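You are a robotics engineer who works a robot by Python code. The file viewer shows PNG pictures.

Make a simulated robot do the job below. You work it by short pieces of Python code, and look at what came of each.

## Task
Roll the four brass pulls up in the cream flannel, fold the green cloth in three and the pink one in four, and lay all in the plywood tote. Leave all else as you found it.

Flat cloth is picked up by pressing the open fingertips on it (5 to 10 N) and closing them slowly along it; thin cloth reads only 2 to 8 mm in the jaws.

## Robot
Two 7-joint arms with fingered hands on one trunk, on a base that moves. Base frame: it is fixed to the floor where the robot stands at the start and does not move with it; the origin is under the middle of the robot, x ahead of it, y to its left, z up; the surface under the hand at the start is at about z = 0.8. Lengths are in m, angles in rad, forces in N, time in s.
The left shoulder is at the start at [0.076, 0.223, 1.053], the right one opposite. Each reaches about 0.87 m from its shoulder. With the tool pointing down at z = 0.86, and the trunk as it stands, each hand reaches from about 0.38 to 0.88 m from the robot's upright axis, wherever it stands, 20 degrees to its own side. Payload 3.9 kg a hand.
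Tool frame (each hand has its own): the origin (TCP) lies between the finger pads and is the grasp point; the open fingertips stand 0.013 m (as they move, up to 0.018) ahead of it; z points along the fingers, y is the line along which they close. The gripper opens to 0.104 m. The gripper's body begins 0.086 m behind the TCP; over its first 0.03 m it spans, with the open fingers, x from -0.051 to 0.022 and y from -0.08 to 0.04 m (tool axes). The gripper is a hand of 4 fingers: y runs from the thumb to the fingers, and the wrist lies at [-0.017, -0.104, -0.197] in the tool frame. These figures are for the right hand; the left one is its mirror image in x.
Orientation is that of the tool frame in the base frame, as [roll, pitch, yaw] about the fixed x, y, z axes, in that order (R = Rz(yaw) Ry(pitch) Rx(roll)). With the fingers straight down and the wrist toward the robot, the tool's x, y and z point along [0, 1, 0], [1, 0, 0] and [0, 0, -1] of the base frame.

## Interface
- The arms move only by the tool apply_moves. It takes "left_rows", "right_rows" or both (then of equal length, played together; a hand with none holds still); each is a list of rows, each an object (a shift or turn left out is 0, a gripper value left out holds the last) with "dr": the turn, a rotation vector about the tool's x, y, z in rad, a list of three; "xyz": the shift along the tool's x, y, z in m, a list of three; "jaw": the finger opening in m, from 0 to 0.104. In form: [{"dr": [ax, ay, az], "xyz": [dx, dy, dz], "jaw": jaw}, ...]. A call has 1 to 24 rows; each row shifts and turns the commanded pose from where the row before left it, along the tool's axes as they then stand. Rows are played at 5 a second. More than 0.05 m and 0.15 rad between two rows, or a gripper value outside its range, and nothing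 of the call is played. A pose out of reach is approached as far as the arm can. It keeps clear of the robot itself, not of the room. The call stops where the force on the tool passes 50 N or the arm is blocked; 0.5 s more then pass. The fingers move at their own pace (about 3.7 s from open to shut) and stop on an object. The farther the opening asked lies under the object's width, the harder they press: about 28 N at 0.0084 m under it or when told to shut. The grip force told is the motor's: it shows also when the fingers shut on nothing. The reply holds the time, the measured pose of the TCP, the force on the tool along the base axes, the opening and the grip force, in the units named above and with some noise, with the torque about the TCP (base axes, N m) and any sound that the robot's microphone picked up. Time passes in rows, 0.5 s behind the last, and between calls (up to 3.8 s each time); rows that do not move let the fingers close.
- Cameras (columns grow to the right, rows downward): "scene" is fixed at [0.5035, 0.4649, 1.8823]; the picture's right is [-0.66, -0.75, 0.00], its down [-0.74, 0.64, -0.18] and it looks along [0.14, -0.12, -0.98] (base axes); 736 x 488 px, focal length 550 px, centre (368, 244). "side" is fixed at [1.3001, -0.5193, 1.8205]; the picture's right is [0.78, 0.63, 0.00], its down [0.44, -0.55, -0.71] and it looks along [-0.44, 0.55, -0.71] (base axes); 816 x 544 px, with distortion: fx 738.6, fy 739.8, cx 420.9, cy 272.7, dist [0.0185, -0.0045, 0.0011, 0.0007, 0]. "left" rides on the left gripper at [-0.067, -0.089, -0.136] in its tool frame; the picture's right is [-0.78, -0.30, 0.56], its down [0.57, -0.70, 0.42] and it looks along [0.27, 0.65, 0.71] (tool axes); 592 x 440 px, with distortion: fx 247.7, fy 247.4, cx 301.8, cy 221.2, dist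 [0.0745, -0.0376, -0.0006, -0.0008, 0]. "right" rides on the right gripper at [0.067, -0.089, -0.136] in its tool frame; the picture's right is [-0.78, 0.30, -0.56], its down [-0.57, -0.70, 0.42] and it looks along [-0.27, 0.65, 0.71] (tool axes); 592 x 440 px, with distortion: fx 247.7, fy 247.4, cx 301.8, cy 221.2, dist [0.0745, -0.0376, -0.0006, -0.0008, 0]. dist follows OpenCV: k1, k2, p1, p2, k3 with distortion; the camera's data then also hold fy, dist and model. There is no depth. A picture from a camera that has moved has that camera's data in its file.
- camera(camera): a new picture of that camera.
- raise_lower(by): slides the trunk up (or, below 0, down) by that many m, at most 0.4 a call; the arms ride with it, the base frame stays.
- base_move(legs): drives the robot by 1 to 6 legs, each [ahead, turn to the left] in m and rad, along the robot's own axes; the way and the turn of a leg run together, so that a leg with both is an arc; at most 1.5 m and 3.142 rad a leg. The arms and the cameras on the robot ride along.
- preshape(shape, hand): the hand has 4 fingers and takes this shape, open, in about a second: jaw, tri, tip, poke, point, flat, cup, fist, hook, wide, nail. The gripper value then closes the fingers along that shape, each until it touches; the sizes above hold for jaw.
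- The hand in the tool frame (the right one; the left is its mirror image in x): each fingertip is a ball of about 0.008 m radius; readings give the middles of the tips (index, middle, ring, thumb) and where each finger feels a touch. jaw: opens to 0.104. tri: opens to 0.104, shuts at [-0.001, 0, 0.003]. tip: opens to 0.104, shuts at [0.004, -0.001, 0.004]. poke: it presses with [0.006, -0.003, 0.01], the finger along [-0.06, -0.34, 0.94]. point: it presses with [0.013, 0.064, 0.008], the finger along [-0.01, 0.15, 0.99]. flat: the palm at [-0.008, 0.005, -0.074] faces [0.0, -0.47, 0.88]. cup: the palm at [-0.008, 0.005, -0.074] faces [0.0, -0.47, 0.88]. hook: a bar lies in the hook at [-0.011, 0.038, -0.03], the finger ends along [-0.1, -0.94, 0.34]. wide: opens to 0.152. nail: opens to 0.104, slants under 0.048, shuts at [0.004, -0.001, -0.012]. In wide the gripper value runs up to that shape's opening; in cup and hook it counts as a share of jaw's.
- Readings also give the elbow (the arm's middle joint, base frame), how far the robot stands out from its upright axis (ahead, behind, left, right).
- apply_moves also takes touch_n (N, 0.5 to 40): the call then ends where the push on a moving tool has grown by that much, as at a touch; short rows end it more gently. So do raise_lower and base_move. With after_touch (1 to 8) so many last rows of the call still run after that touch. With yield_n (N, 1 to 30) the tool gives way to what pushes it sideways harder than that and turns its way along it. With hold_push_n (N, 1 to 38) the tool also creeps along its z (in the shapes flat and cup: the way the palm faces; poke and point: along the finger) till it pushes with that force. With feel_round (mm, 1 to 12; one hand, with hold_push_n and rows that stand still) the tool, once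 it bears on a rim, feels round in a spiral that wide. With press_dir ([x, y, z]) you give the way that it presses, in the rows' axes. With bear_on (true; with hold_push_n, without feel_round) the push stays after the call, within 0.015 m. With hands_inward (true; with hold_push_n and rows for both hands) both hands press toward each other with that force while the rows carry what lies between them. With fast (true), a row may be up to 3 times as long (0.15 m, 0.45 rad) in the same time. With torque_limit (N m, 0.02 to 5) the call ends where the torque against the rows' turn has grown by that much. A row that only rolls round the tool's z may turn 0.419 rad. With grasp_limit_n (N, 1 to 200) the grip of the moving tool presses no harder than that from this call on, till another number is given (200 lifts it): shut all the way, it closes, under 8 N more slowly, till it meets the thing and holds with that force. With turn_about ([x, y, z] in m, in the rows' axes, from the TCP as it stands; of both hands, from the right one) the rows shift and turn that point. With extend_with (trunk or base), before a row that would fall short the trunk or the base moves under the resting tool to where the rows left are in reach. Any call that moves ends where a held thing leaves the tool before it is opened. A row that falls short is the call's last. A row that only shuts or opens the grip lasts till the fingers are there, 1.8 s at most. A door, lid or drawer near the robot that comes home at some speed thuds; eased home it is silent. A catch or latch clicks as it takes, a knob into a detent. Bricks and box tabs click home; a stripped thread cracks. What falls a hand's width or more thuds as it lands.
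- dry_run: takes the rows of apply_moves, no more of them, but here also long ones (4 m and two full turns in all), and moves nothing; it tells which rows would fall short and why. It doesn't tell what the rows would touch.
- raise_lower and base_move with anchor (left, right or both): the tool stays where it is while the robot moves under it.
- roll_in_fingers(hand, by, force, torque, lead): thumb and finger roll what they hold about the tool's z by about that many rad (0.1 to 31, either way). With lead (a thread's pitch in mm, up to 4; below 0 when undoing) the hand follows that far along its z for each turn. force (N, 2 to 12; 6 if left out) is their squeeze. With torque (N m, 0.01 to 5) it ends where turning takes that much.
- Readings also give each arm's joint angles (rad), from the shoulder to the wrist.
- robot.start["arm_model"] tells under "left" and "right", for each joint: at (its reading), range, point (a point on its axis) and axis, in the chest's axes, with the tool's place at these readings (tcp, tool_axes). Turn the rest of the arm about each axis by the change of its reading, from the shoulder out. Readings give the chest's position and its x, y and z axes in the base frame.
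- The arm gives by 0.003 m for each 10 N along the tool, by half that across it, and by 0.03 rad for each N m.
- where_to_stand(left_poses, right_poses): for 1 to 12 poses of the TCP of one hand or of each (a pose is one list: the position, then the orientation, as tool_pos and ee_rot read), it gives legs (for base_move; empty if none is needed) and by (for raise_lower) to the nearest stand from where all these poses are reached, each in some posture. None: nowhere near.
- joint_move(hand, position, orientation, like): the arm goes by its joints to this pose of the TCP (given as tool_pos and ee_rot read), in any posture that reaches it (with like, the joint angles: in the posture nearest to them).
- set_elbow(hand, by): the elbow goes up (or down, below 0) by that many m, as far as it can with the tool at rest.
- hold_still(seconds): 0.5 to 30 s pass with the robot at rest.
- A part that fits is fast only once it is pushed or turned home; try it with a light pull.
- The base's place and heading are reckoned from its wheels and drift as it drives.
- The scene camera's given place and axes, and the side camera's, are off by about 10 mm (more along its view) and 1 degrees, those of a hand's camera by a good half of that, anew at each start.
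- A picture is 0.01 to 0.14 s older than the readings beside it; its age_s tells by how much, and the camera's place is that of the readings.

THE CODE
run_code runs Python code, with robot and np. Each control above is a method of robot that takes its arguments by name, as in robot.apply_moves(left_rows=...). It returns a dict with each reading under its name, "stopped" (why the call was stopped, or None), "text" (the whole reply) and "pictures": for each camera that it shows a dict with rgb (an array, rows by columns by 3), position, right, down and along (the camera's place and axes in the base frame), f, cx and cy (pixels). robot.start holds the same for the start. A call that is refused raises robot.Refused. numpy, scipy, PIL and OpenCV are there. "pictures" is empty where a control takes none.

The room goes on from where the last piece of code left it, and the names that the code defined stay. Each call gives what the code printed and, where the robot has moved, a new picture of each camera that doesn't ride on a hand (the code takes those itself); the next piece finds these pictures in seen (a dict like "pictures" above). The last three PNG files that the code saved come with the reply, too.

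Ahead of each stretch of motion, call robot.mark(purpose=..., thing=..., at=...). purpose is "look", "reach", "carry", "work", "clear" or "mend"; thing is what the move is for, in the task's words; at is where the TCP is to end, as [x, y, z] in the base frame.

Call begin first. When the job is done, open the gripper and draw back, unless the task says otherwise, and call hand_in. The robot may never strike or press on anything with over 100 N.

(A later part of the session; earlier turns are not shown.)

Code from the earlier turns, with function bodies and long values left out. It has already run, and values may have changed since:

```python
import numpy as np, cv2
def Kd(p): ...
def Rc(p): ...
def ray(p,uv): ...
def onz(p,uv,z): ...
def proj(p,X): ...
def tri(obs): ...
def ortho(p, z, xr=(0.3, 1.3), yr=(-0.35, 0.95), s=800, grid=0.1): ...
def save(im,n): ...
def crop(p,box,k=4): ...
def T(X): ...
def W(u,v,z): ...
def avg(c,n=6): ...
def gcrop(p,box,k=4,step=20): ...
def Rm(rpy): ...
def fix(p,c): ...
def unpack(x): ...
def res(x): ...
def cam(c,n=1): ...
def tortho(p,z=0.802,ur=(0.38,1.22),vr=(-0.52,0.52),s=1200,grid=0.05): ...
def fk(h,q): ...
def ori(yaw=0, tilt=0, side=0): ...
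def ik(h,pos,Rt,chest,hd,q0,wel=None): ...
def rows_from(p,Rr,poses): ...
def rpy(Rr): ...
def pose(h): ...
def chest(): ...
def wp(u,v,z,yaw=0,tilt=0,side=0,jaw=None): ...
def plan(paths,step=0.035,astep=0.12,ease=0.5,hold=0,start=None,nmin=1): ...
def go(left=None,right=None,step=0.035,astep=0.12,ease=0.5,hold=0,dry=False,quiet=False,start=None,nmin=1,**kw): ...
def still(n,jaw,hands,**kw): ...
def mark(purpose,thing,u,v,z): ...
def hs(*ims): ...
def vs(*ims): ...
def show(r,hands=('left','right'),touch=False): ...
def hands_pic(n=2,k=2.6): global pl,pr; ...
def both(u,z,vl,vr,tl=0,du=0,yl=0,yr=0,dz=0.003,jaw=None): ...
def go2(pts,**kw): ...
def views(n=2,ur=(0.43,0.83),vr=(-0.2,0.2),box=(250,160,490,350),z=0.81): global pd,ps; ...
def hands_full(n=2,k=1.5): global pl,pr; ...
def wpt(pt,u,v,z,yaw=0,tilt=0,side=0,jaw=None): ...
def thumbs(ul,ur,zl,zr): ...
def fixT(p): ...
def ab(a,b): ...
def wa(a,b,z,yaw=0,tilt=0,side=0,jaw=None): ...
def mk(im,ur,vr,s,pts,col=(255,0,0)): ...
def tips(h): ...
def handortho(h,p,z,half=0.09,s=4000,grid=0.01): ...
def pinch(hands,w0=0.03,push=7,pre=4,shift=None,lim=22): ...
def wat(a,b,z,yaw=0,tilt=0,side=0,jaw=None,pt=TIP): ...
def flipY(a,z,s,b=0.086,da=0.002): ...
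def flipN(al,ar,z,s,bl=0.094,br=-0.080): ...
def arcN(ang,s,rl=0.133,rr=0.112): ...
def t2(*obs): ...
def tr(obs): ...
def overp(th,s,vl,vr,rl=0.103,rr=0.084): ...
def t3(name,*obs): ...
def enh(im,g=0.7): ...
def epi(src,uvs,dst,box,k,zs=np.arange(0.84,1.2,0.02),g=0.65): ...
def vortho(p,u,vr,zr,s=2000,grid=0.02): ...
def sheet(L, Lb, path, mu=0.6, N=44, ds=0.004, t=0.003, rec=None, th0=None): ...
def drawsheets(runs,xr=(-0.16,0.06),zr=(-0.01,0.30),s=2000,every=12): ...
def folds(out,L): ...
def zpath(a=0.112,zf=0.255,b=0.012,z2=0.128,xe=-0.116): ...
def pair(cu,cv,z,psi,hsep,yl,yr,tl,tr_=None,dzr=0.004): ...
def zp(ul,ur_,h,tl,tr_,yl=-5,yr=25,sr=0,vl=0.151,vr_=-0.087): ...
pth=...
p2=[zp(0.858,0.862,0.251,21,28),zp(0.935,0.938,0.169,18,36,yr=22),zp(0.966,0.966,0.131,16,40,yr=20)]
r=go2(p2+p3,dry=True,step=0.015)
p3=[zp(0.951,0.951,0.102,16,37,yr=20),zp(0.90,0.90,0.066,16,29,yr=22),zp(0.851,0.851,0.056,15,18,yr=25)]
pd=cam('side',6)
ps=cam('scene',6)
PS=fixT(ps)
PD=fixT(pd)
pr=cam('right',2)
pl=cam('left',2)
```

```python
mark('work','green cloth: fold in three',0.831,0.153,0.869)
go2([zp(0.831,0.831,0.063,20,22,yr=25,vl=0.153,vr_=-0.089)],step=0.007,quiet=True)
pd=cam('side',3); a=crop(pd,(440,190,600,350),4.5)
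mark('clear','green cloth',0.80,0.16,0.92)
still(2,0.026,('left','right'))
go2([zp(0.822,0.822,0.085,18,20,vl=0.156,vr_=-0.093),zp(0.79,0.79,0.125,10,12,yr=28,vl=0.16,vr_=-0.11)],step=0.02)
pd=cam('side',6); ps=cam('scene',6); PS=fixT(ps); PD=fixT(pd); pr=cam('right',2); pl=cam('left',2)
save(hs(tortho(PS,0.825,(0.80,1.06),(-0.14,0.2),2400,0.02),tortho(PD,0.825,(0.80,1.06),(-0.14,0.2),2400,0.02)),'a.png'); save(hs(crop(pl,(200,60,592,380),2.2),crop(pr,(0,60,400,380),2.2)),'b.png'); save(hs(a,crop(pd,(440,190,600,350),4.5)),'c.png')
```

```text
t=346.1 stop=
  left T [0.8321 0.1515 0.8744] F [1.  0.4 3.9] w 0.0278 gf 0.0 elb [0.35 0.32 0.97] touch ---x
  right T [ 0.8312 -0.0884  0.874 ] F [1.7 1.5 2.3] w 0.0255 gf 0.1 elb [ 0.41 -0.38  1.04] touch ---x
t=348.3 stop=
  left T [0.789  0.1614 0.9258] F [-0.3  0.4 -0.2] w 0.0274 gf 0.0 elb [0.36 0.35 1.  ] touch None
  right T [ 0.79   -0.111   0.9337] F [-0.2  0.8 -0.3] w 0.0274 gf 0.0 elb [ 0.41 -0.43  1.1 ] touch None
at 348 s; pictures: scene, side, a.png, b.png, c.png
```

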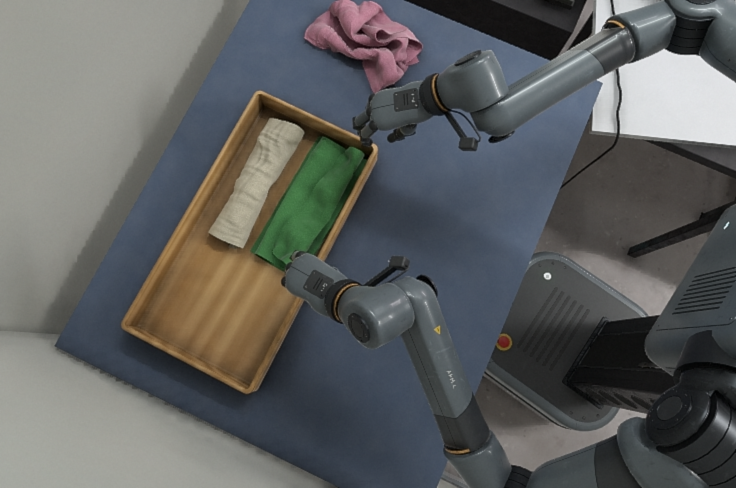

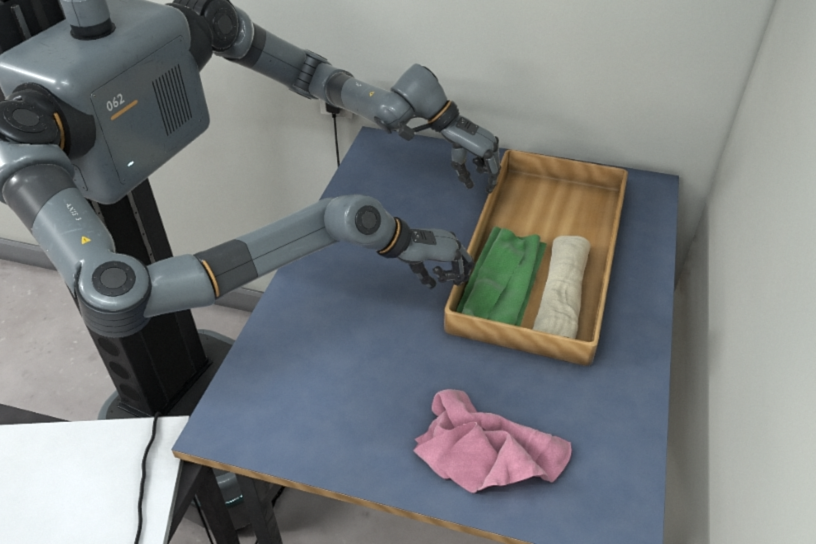

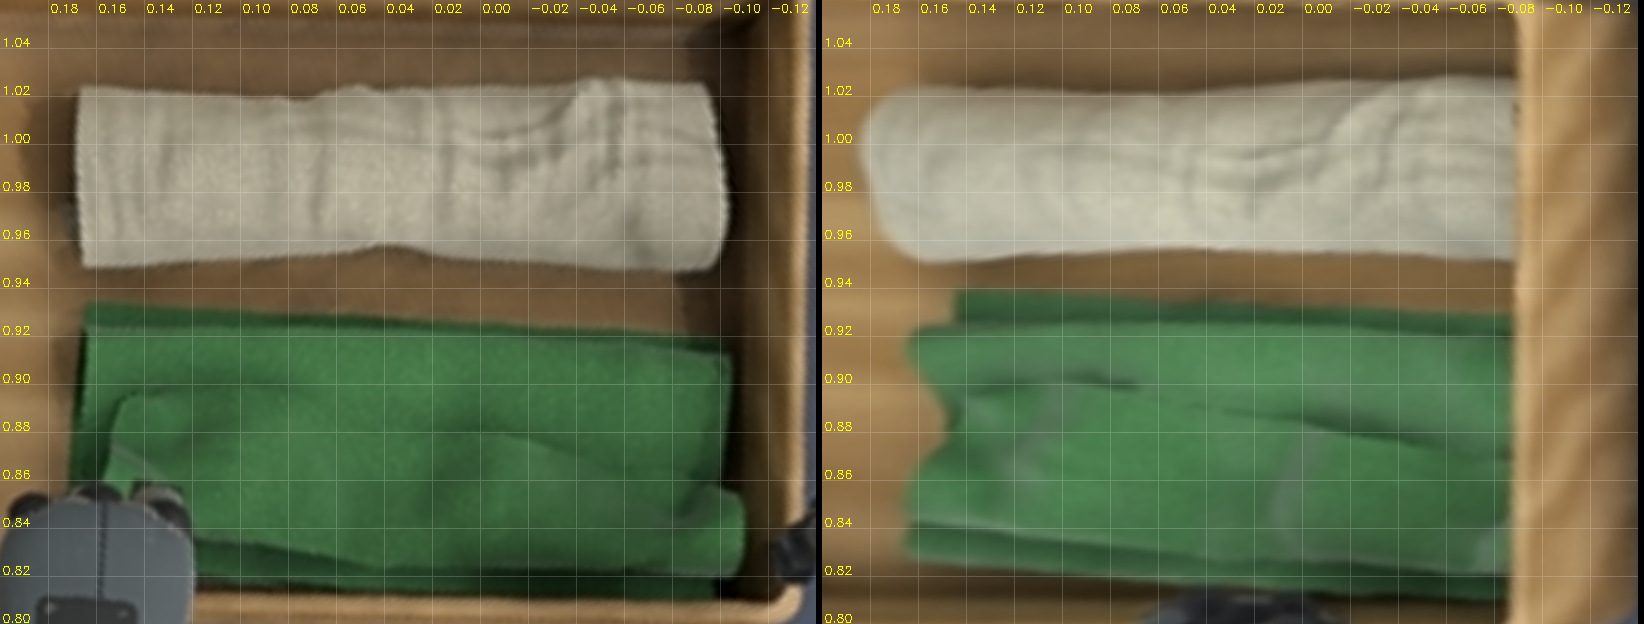

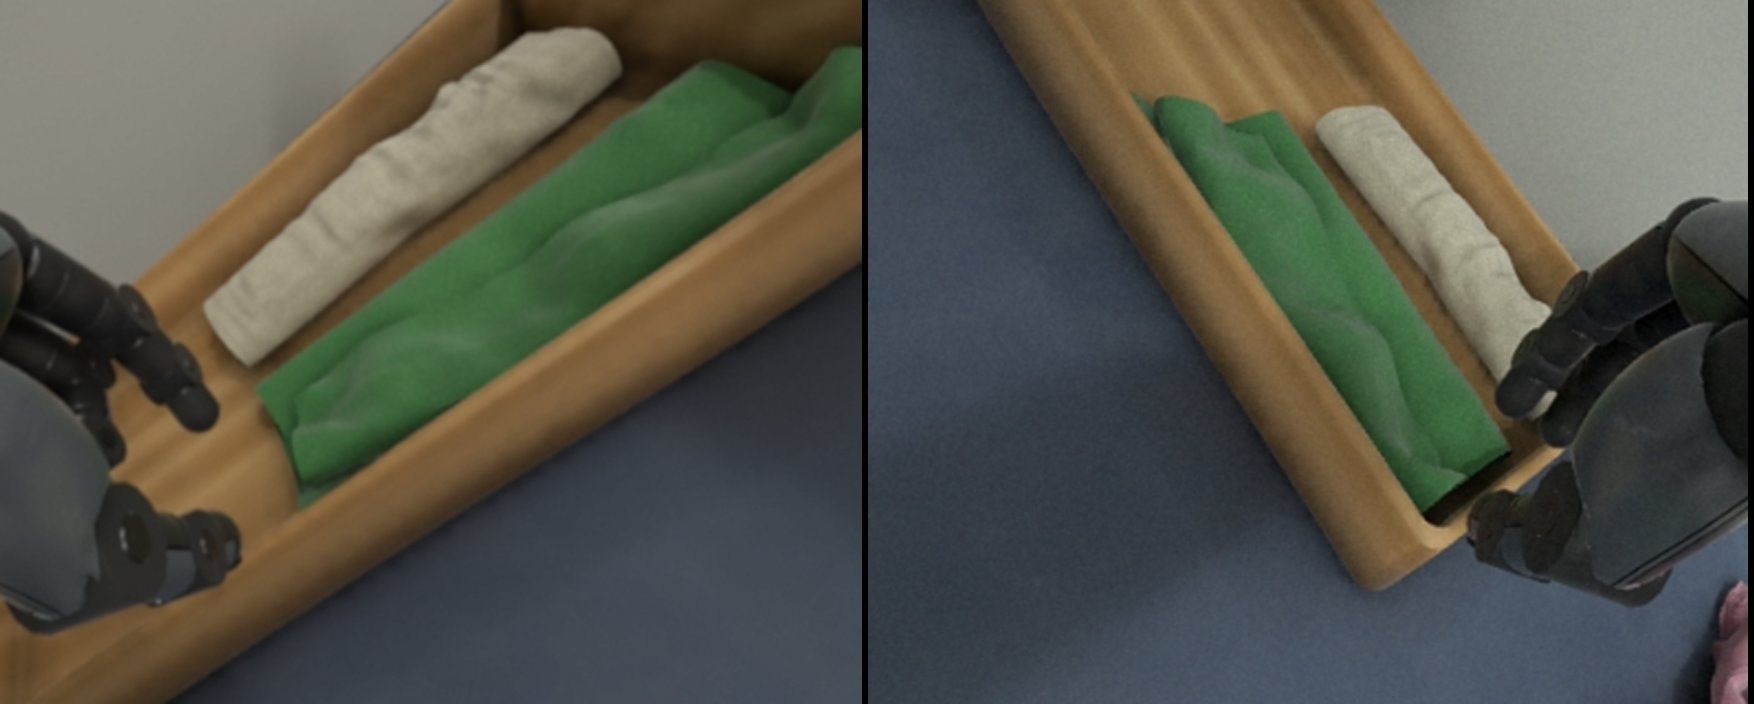

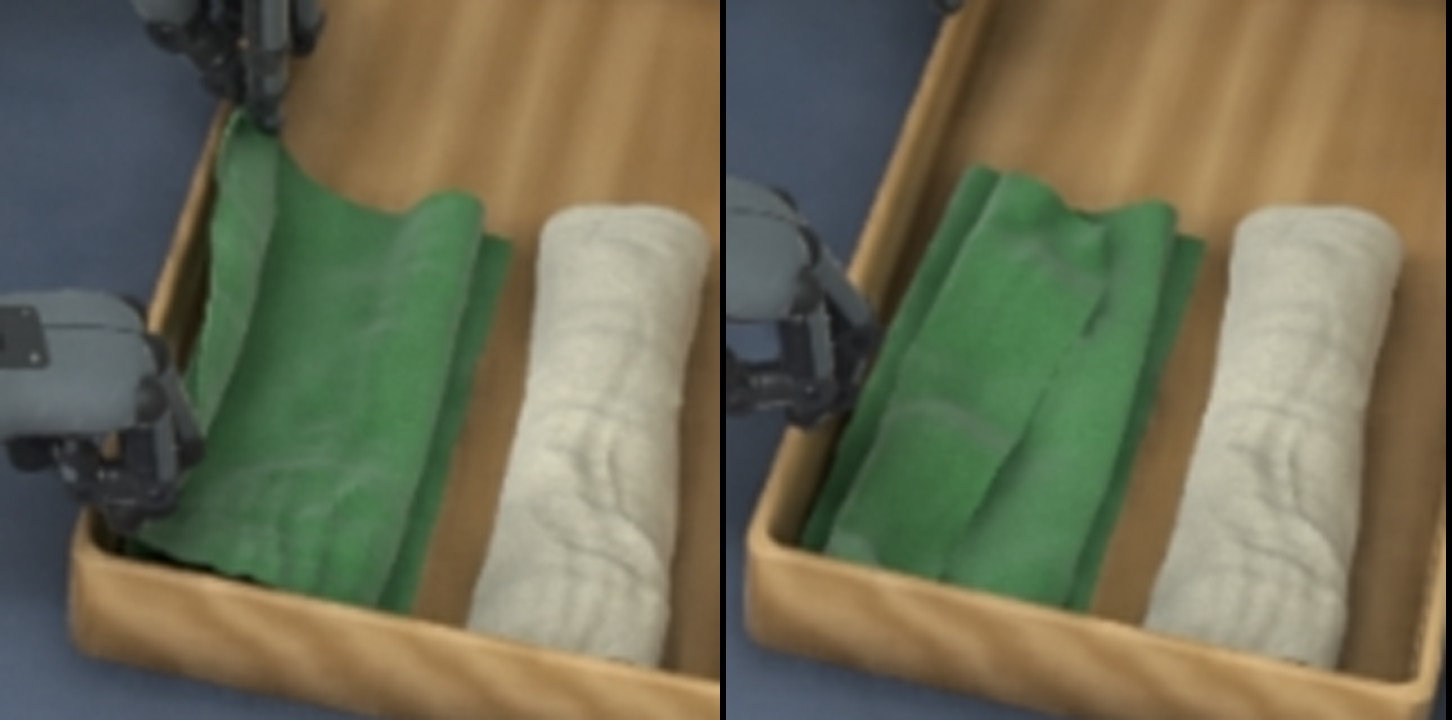

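```python
pl=cam('left',10); pr=cam('right',10); ps=cam('scene',10); pd=cam('side',10); PS=fixT(ps); PD=fixT(pd)
save(tortho(PS,0.858,(0.76,1.10),(-0.16,0.44),2200,0.02),'c.png')
save(hs(enh(gcrop(pl,(305,190,425,300),7,10),0.6),enh(gcrop(pr,(200,190,310,305),6.7,10),0.6)),'a.png')
save(hs(enh(gcrop(ps,(245,125,380,280),5.5,10),0.7),enh(gcrop(pd,(450,215,555,335),7.1,10),0.7)),'b.png')
```

```text
at 348 s; pictures: c.png, a.png, b.png
```

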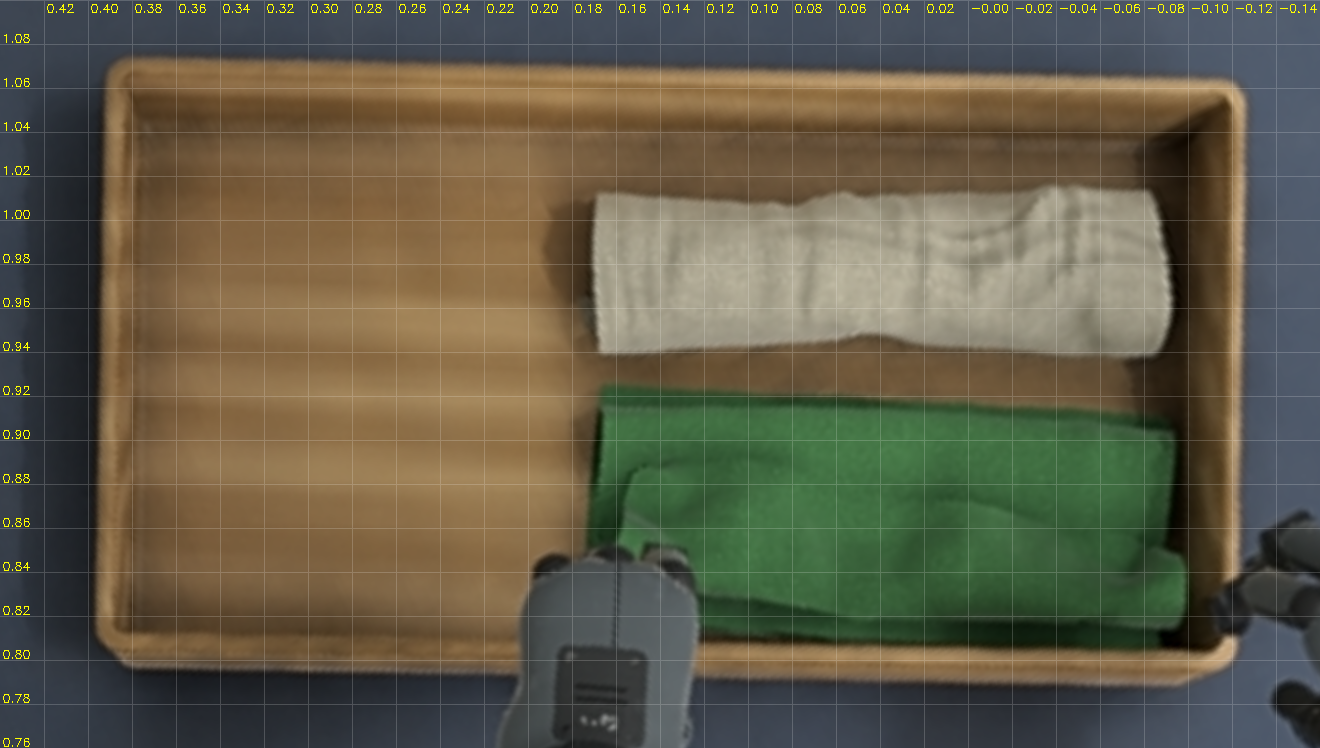

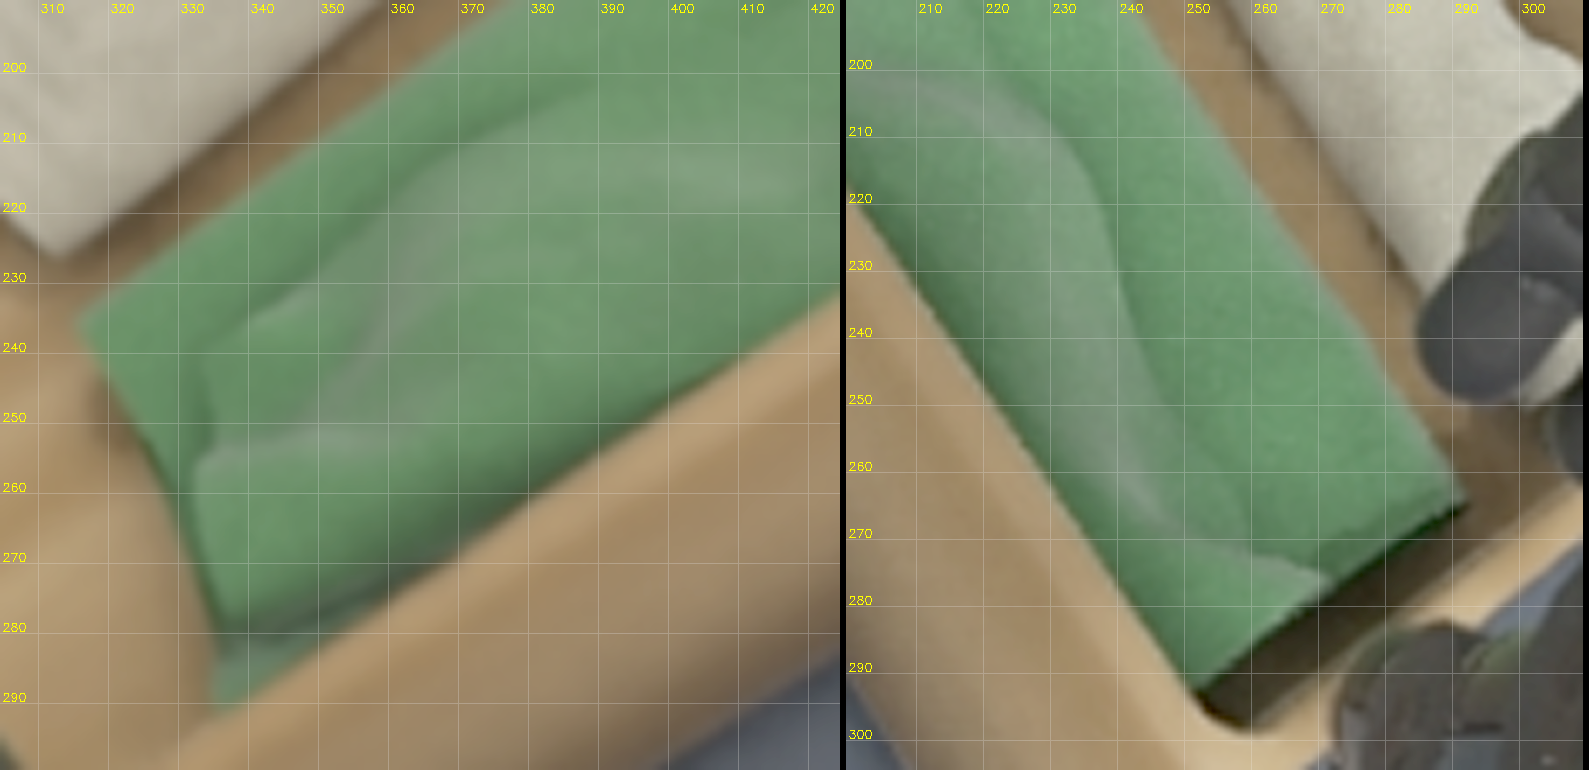

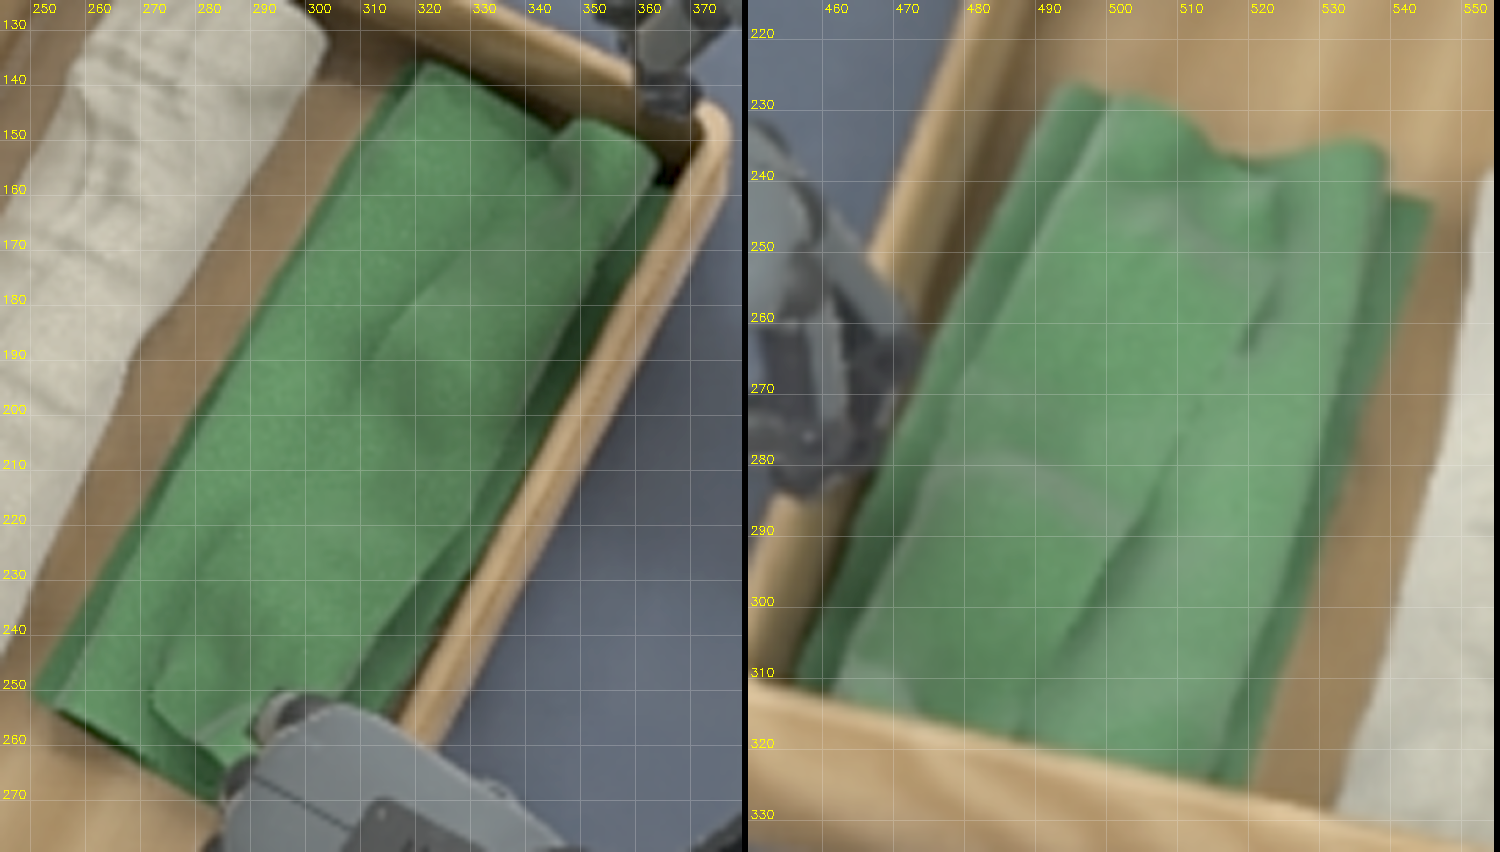

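```python
t3('L corner',(pl,(333,240)),(PD,(524,240)),(PS,(272.5,253)))
t3('L corner ls',(pl,(333,240)),(PD,(524,240)))
t3('L corner ss',(PS,(272.5,253)),(PD,(524,240)))
t3('L hem crest',(pl,(333,255)),(PD,(511,231)))
t3('L hem crest',(pl,(333,255)),(PS,(281,260)))
t3('L fold2 end',(pl,(315.5,235)),(PS,(255,253)),(PD,(539,237)))
t3('L bump edge',(pl,(366,213)),(PD,(521.5,258)))
t3('R corner',(pr,(272,276)),(PS,(344,150)))
t3('R corner2',(pr,(272,276)),(PS,(349,146)))
t3('R fold3 end',(pr,(251,292)),(PS,(364,154.5)))
t3('R fold2 end',(pr,(292,264)),(PS,(322,136)))
t3('R bump edge',(pr,(232,210)),(PS,(316,184)),(PD,(505,288)))
save(hs(epi(pr,[(272,276),(251,292),(258,272),(247,262)],PS,(325,130,380,185),14,np.arange(0.80,0.88,0.005)),epi(pl,[(333,240),(333,255),(337,278)],PD,(490,215,550,265),15.4,np.arange(0.80,0.88,0.005))),'a.png')
```

```text
L corner [0.8944 0.1469 0.8198] [0.002  0.0004 0.0021]
L corner ls [0.8945 0.145  0.8211] [0.0001 0.0001]
L corner ss [0.8941 0.1486 0.8177] [0. 0.]
L hem crest [0.8653 0.1515 0.8321] [0.0003 0.0003]
L hem crest [0.8719 0.1537 0.824 ] [0.0005 0.0005]
L fold2 end [0.9227 0.163  0.8206] [0.0003 0.001  0.0008]
L bump edge [0.8991 0.0934 0.8193] [0. 0.]
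R corner [ 0.8619 -0.1003  0.8245] [0.0042 0.0042]
R corner2 [ 0.852  -0.1039  0.8384] [0.0004 0.0004]
R fold3 end [ 0.8193 -0.1033  0.8351] [0.002 0.002]
R fold2 end [ 0.9143 -0.1063  0.816 ] [0.0002 0.0002]
R bump edge [ 0.8804 -0.0065  0.8241] [0.004  0.0036 0.006 ]
at 348 s; pictures: a.png
```

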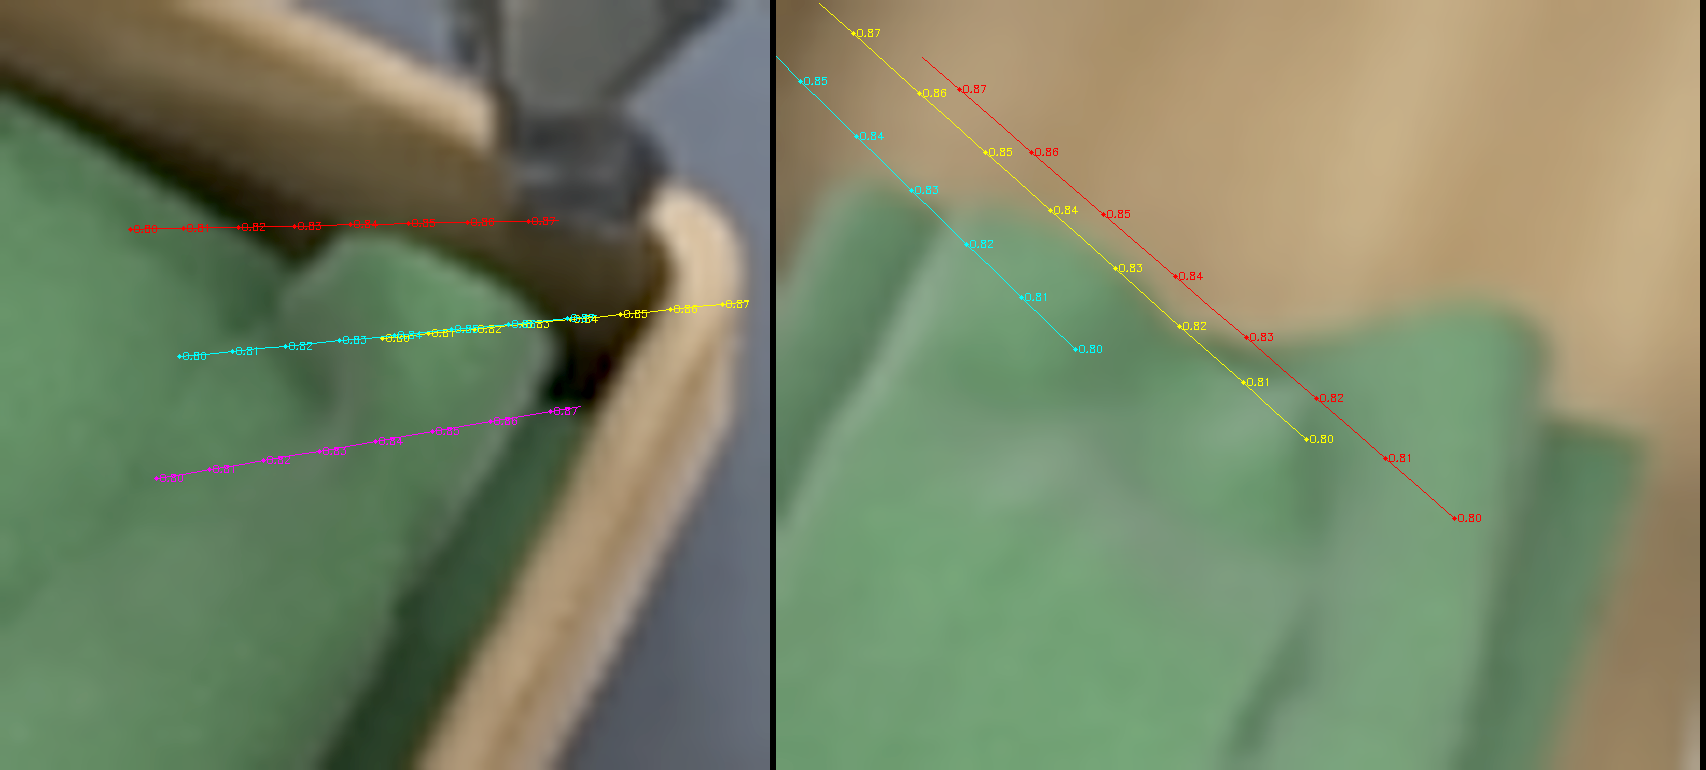

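```python
mark('mend','green cloth: left top corner',0.884,0.150,0.862)
pth=[wp(0.85,0.153,0.91,-28,5,0,0.036),wp(0.884,0.150,0.862,-42,1,0,0.036)]
r=go(left=pth,dry=True)
if 'every row is in reach' in r['text']:
    go(left=pth,step=0.025)
    pl=cam('left',10); pr=cam('right',8); pd=cam('side',6); PD=fixT(pd); print(tips('left'))
    ur=(0.82,0.95);vr=(0.07,0.20)
    save(hs(enh(gcrop(pl,(250,190,440,380),4.4,10),0.6),enh(mk(tortho(pl,0.82,ur,vr,6430,0.01),ur,vr,6430,tips('left')[[0,3],:2]),0.6)),'a.png')
    save(enh(gcrop(pr,(90,40,230,160),7,10),0.6),'b.png')
```

```text
DRY 7 rows: every row is in reach
left fingertips at the last pose, as now bent (base frame): [[0.774, 0.464, 0.858], [0.757, 0.491, 0.907], [0.76, 0.51, 0.915], [0.737, 0.486, 0.858]]
t=350.2 stop=
  left T [0.8842 0.1487 0.8613] F [ 0.1 -0.   0.1] w 0.0344 gf 0.0 elb [0.47 0.3  1.05] touch None
[[0.8963 0.1251 0.8577]
 [0.8883 0.1607 0.9068]
 [0.8987 0.1771 0.9151]
 [0.866  0.1674 0.8575]]
at 350 s; pictures: scene, side, a.png, b.png
```

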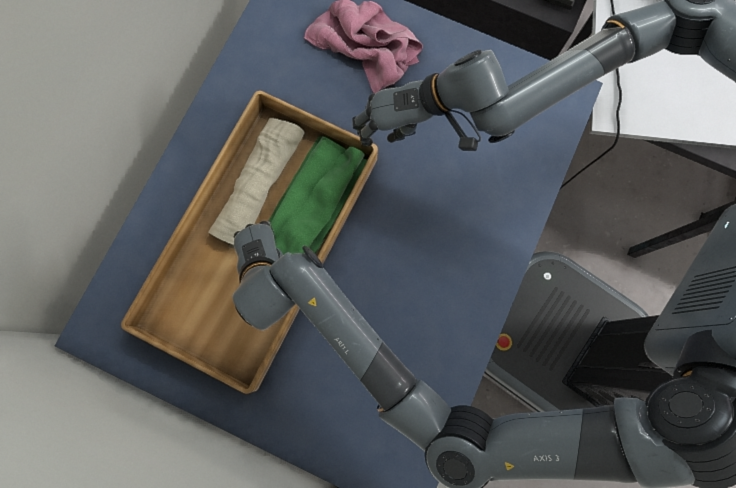

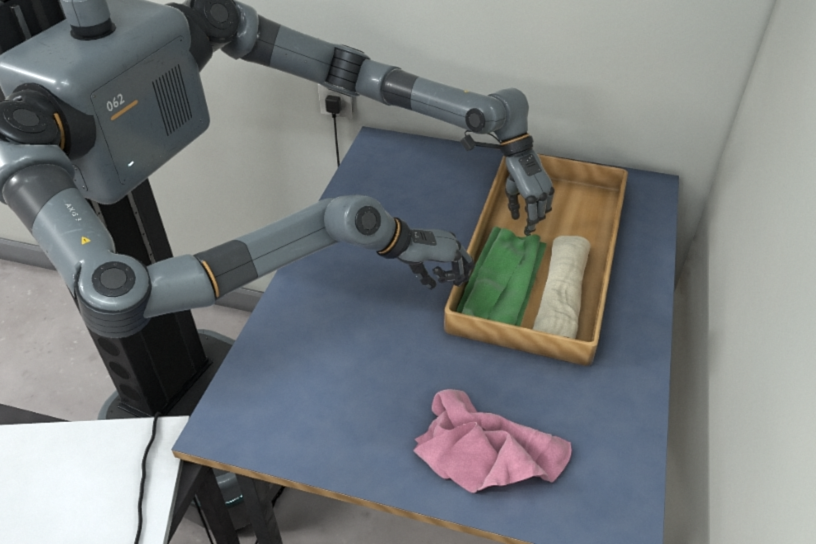

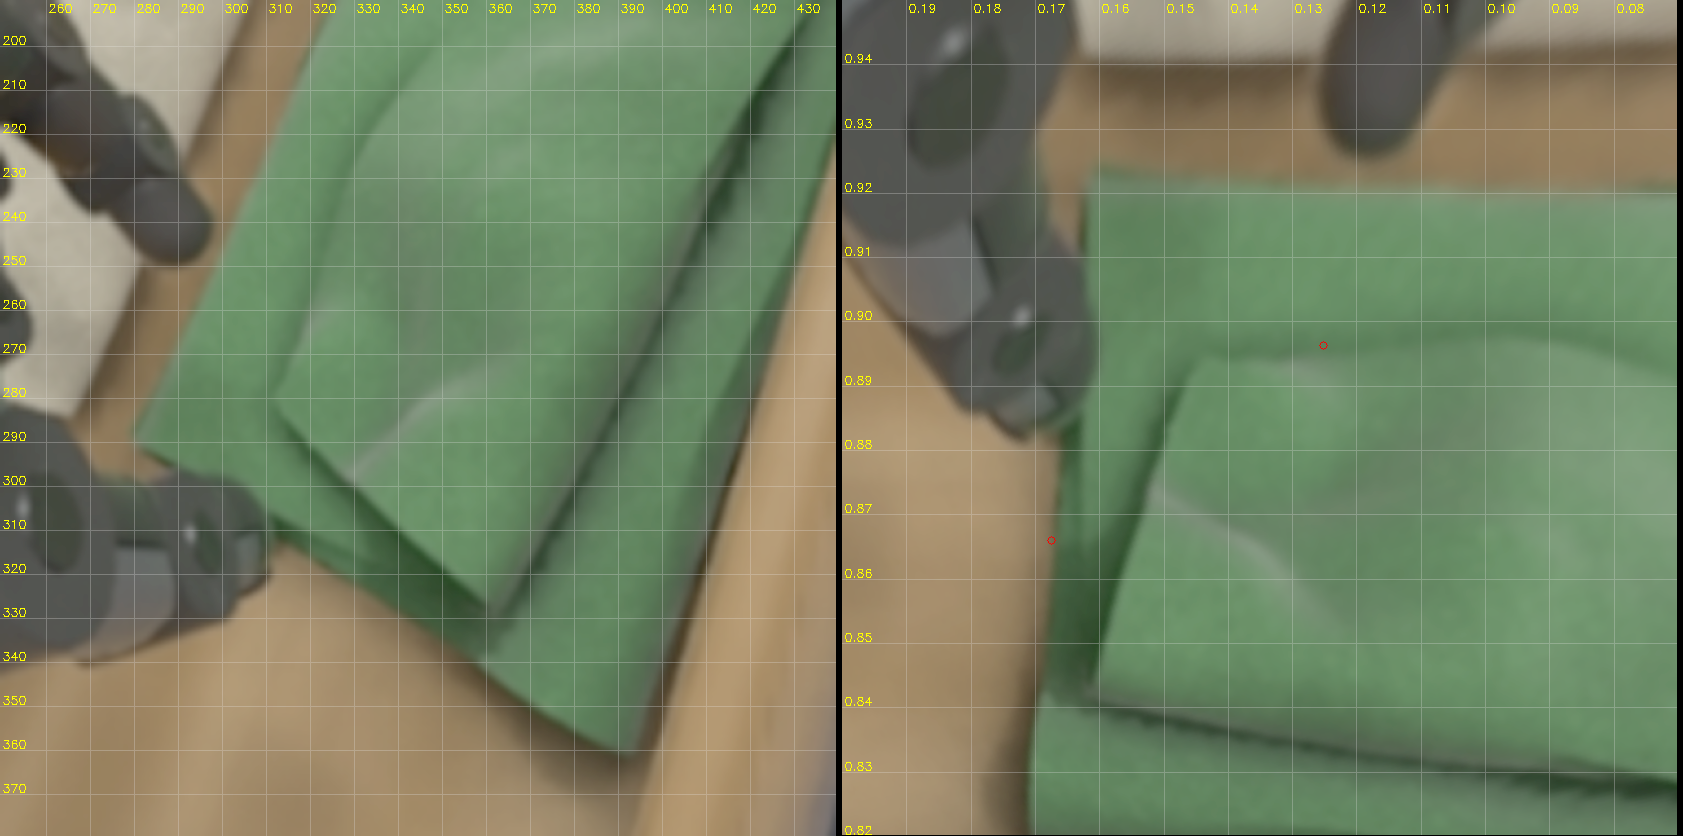

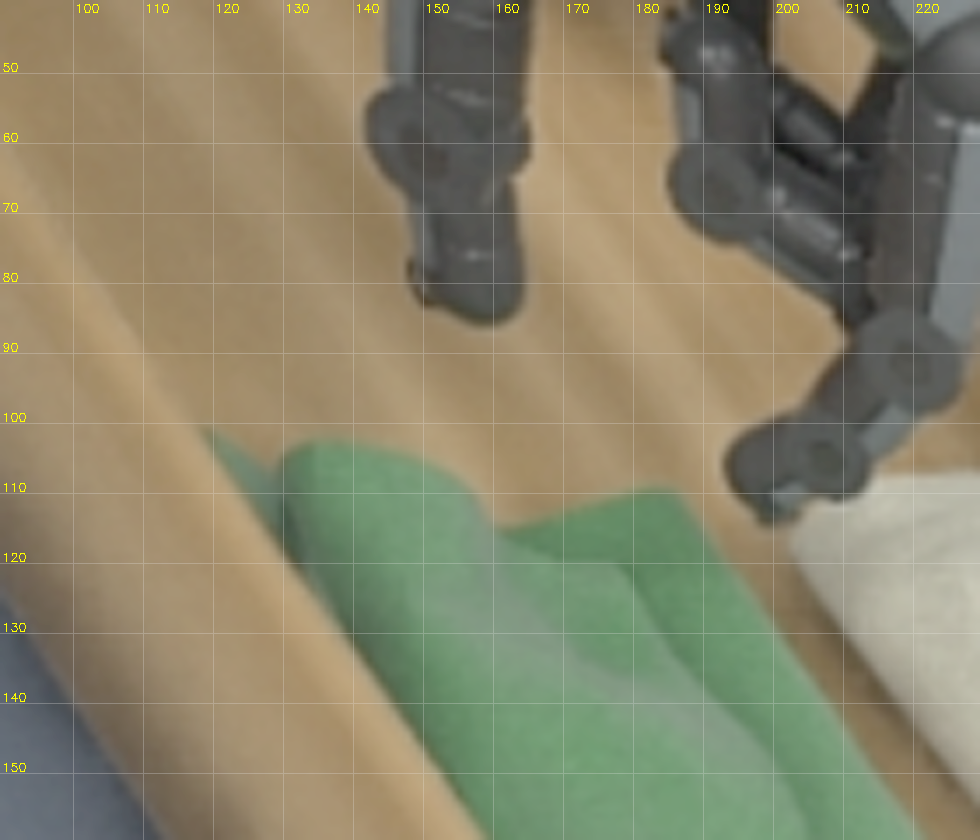

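```python
mark('mend','green cloth: left top corner',0.879,0.147,0.825)
go(left=[wp(0.880,0.148,0.845,-54,1.5,0),wp(0.879,0.147,0.825,-58,1.5,0)],step=0.012); print(tips('left'))
pl=cam('left',3); a=enh(crop(pl,(220,180,400,360),4.4),0.6)
rows=[{'jaw':float(j),'xyz':[0,0.0016,0]} for j in (0.028,0.022,0.016,0.012)]+[{'jaw':0.0,'xyz':[0,0.0016,0]},{'jaw':0.0},{'jaw':0.0}]
show(robot.apply_moves(left_rows=rows,grasp_limit_n=12),('left',))
pl=cam('left',3); save(hs(a,enh(crop(pl,(220,180,400,360),4.4),0.6)),'a.png'); print(tips('left'))
pr=cam('right',4); save(enh(crop(pr,(90,40,230,160),6),0.6),'b.png')
```

```text
t=351.3 stop=
  left T [0.8786 0.1477 0.8255] F [ 0.3 -0.   0.3] w 0.0344 gf 0.1 elb [0.48 0.28 1.05] touch None
[[0.884  0.1216 0.822 ]
 [0.8857 0.1583 0.871 ]
 [0.8999 0.1713 0.8793]
 [0.8661 0.1705 0.8216]]
t=353.2 stop=
  left T [0.883  0.1412 0.8257] F [ 0.2 -0.1  0.2] w 0.0 gf 0.0 elb [0.49 0.27 1.06] touch None
[[0.8782 0.1343 0.8217]
 [0.89   0.1517 0.8712]
 [0.9043 0.1647 0.8795]
 [0.8798 0.1469 0.8224]]
at 353 s; pictures: scene, side, a.png, b.png
```

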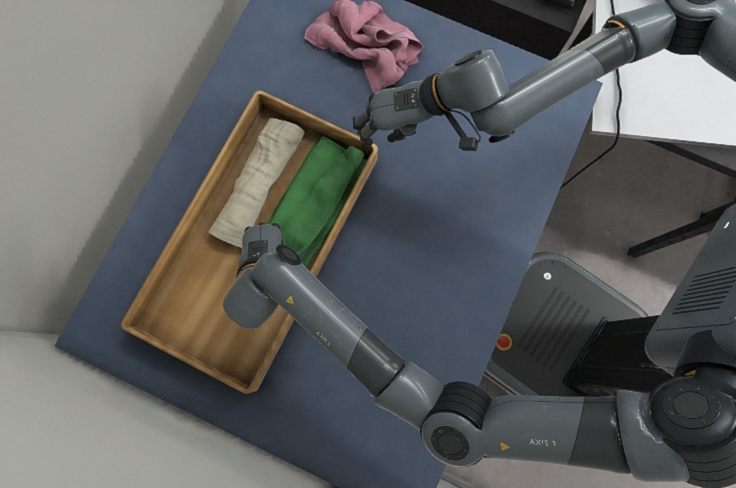

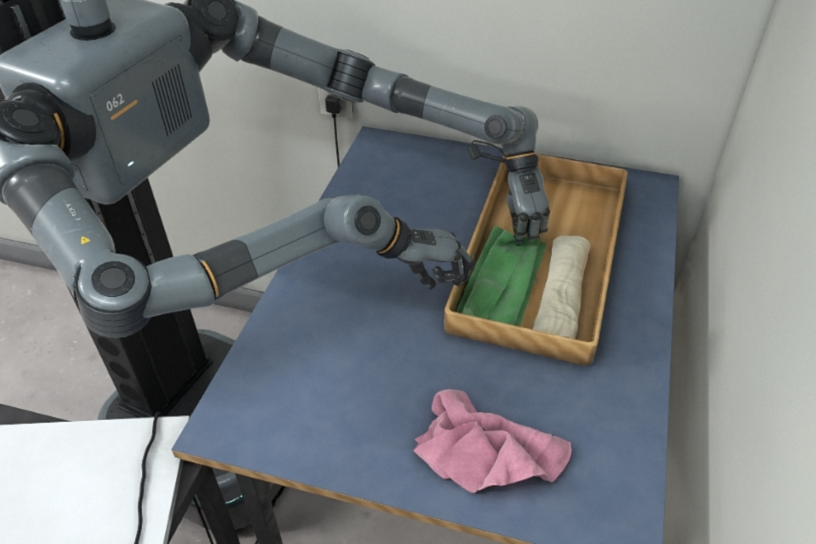

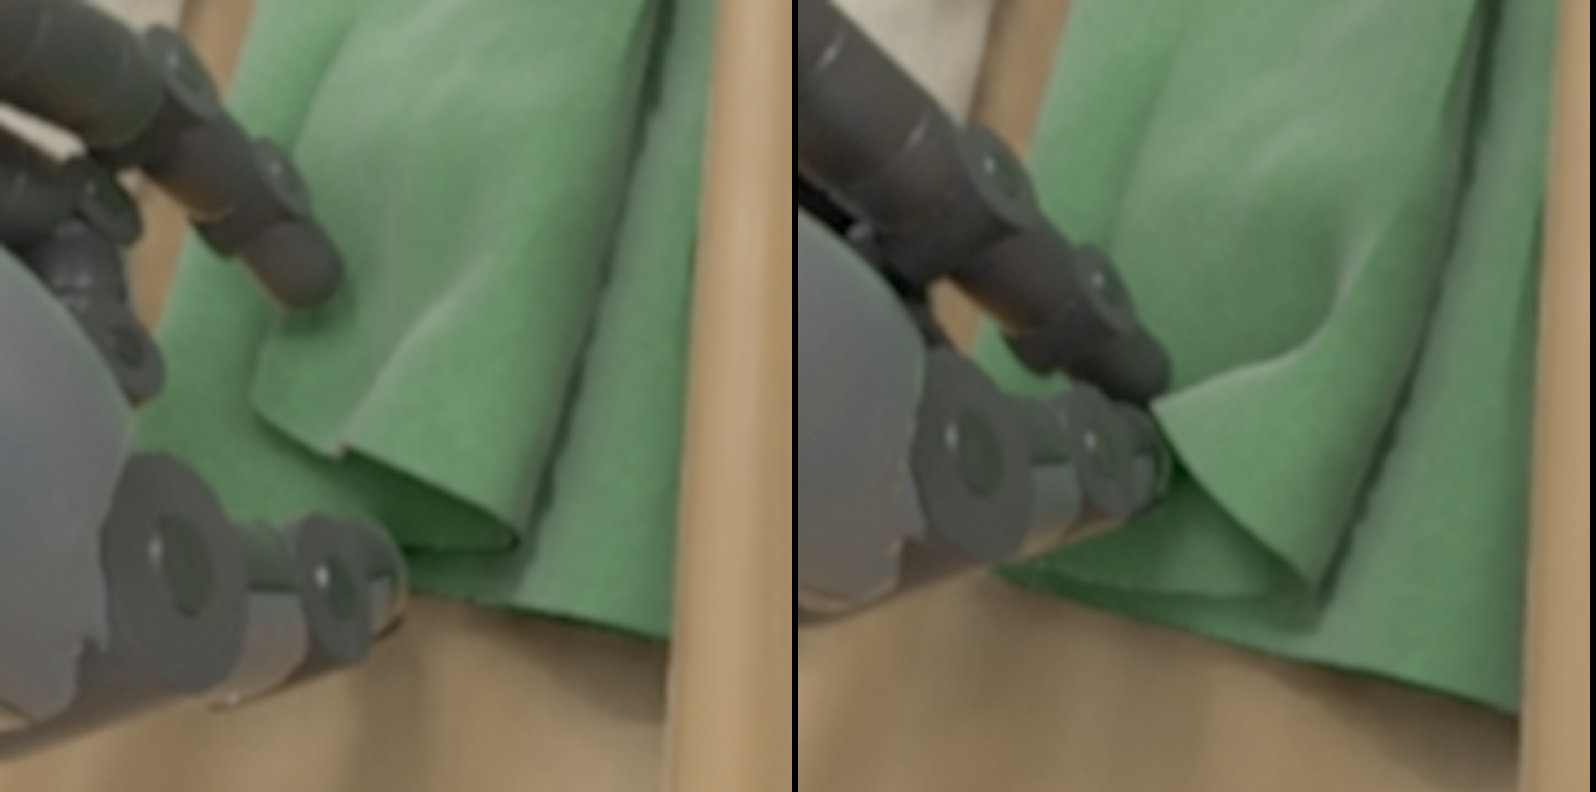

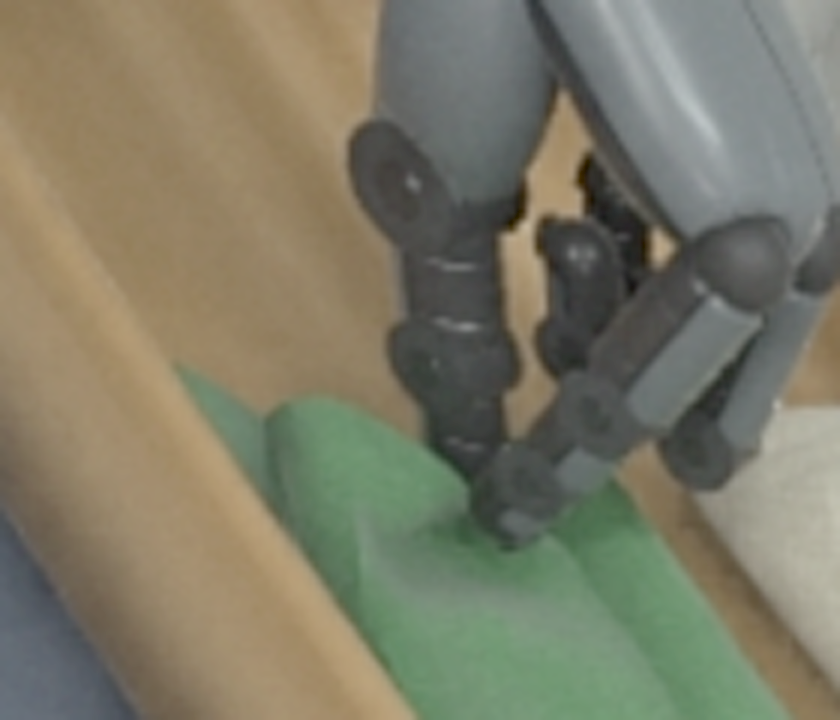

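```python
mark('mend','green cloth: left top corner',0.878,0.138,0.865)
go(left=[wp(0.878,0.138,0.865,-54,3,0)],step=0.012)
pl=cam('left',3); pr=cam('right',3); save(hs(enh(crop(pl,(220,150,460,390),3.3),0.6),enh(crop(pr,(80,20,300,240),3.6),0.6)),'a.png'); print(tips('left'))
```

```text
t=354.5 stop=
  left T [0.8777 0.1379 0.8652] F [-0.1 -0.3  0.2] w 0.0 gf 2.8 elb [0.47 0.3  1.06] touch None
[[0.874  0.131  0.8607]
 [0.8833 0.1501 0.9182]
 [0.8969 0.1636 0.9253]
 [0.8765 0.1429 0.8629]]
at 355 s; pictures: scene, side, a.png
```

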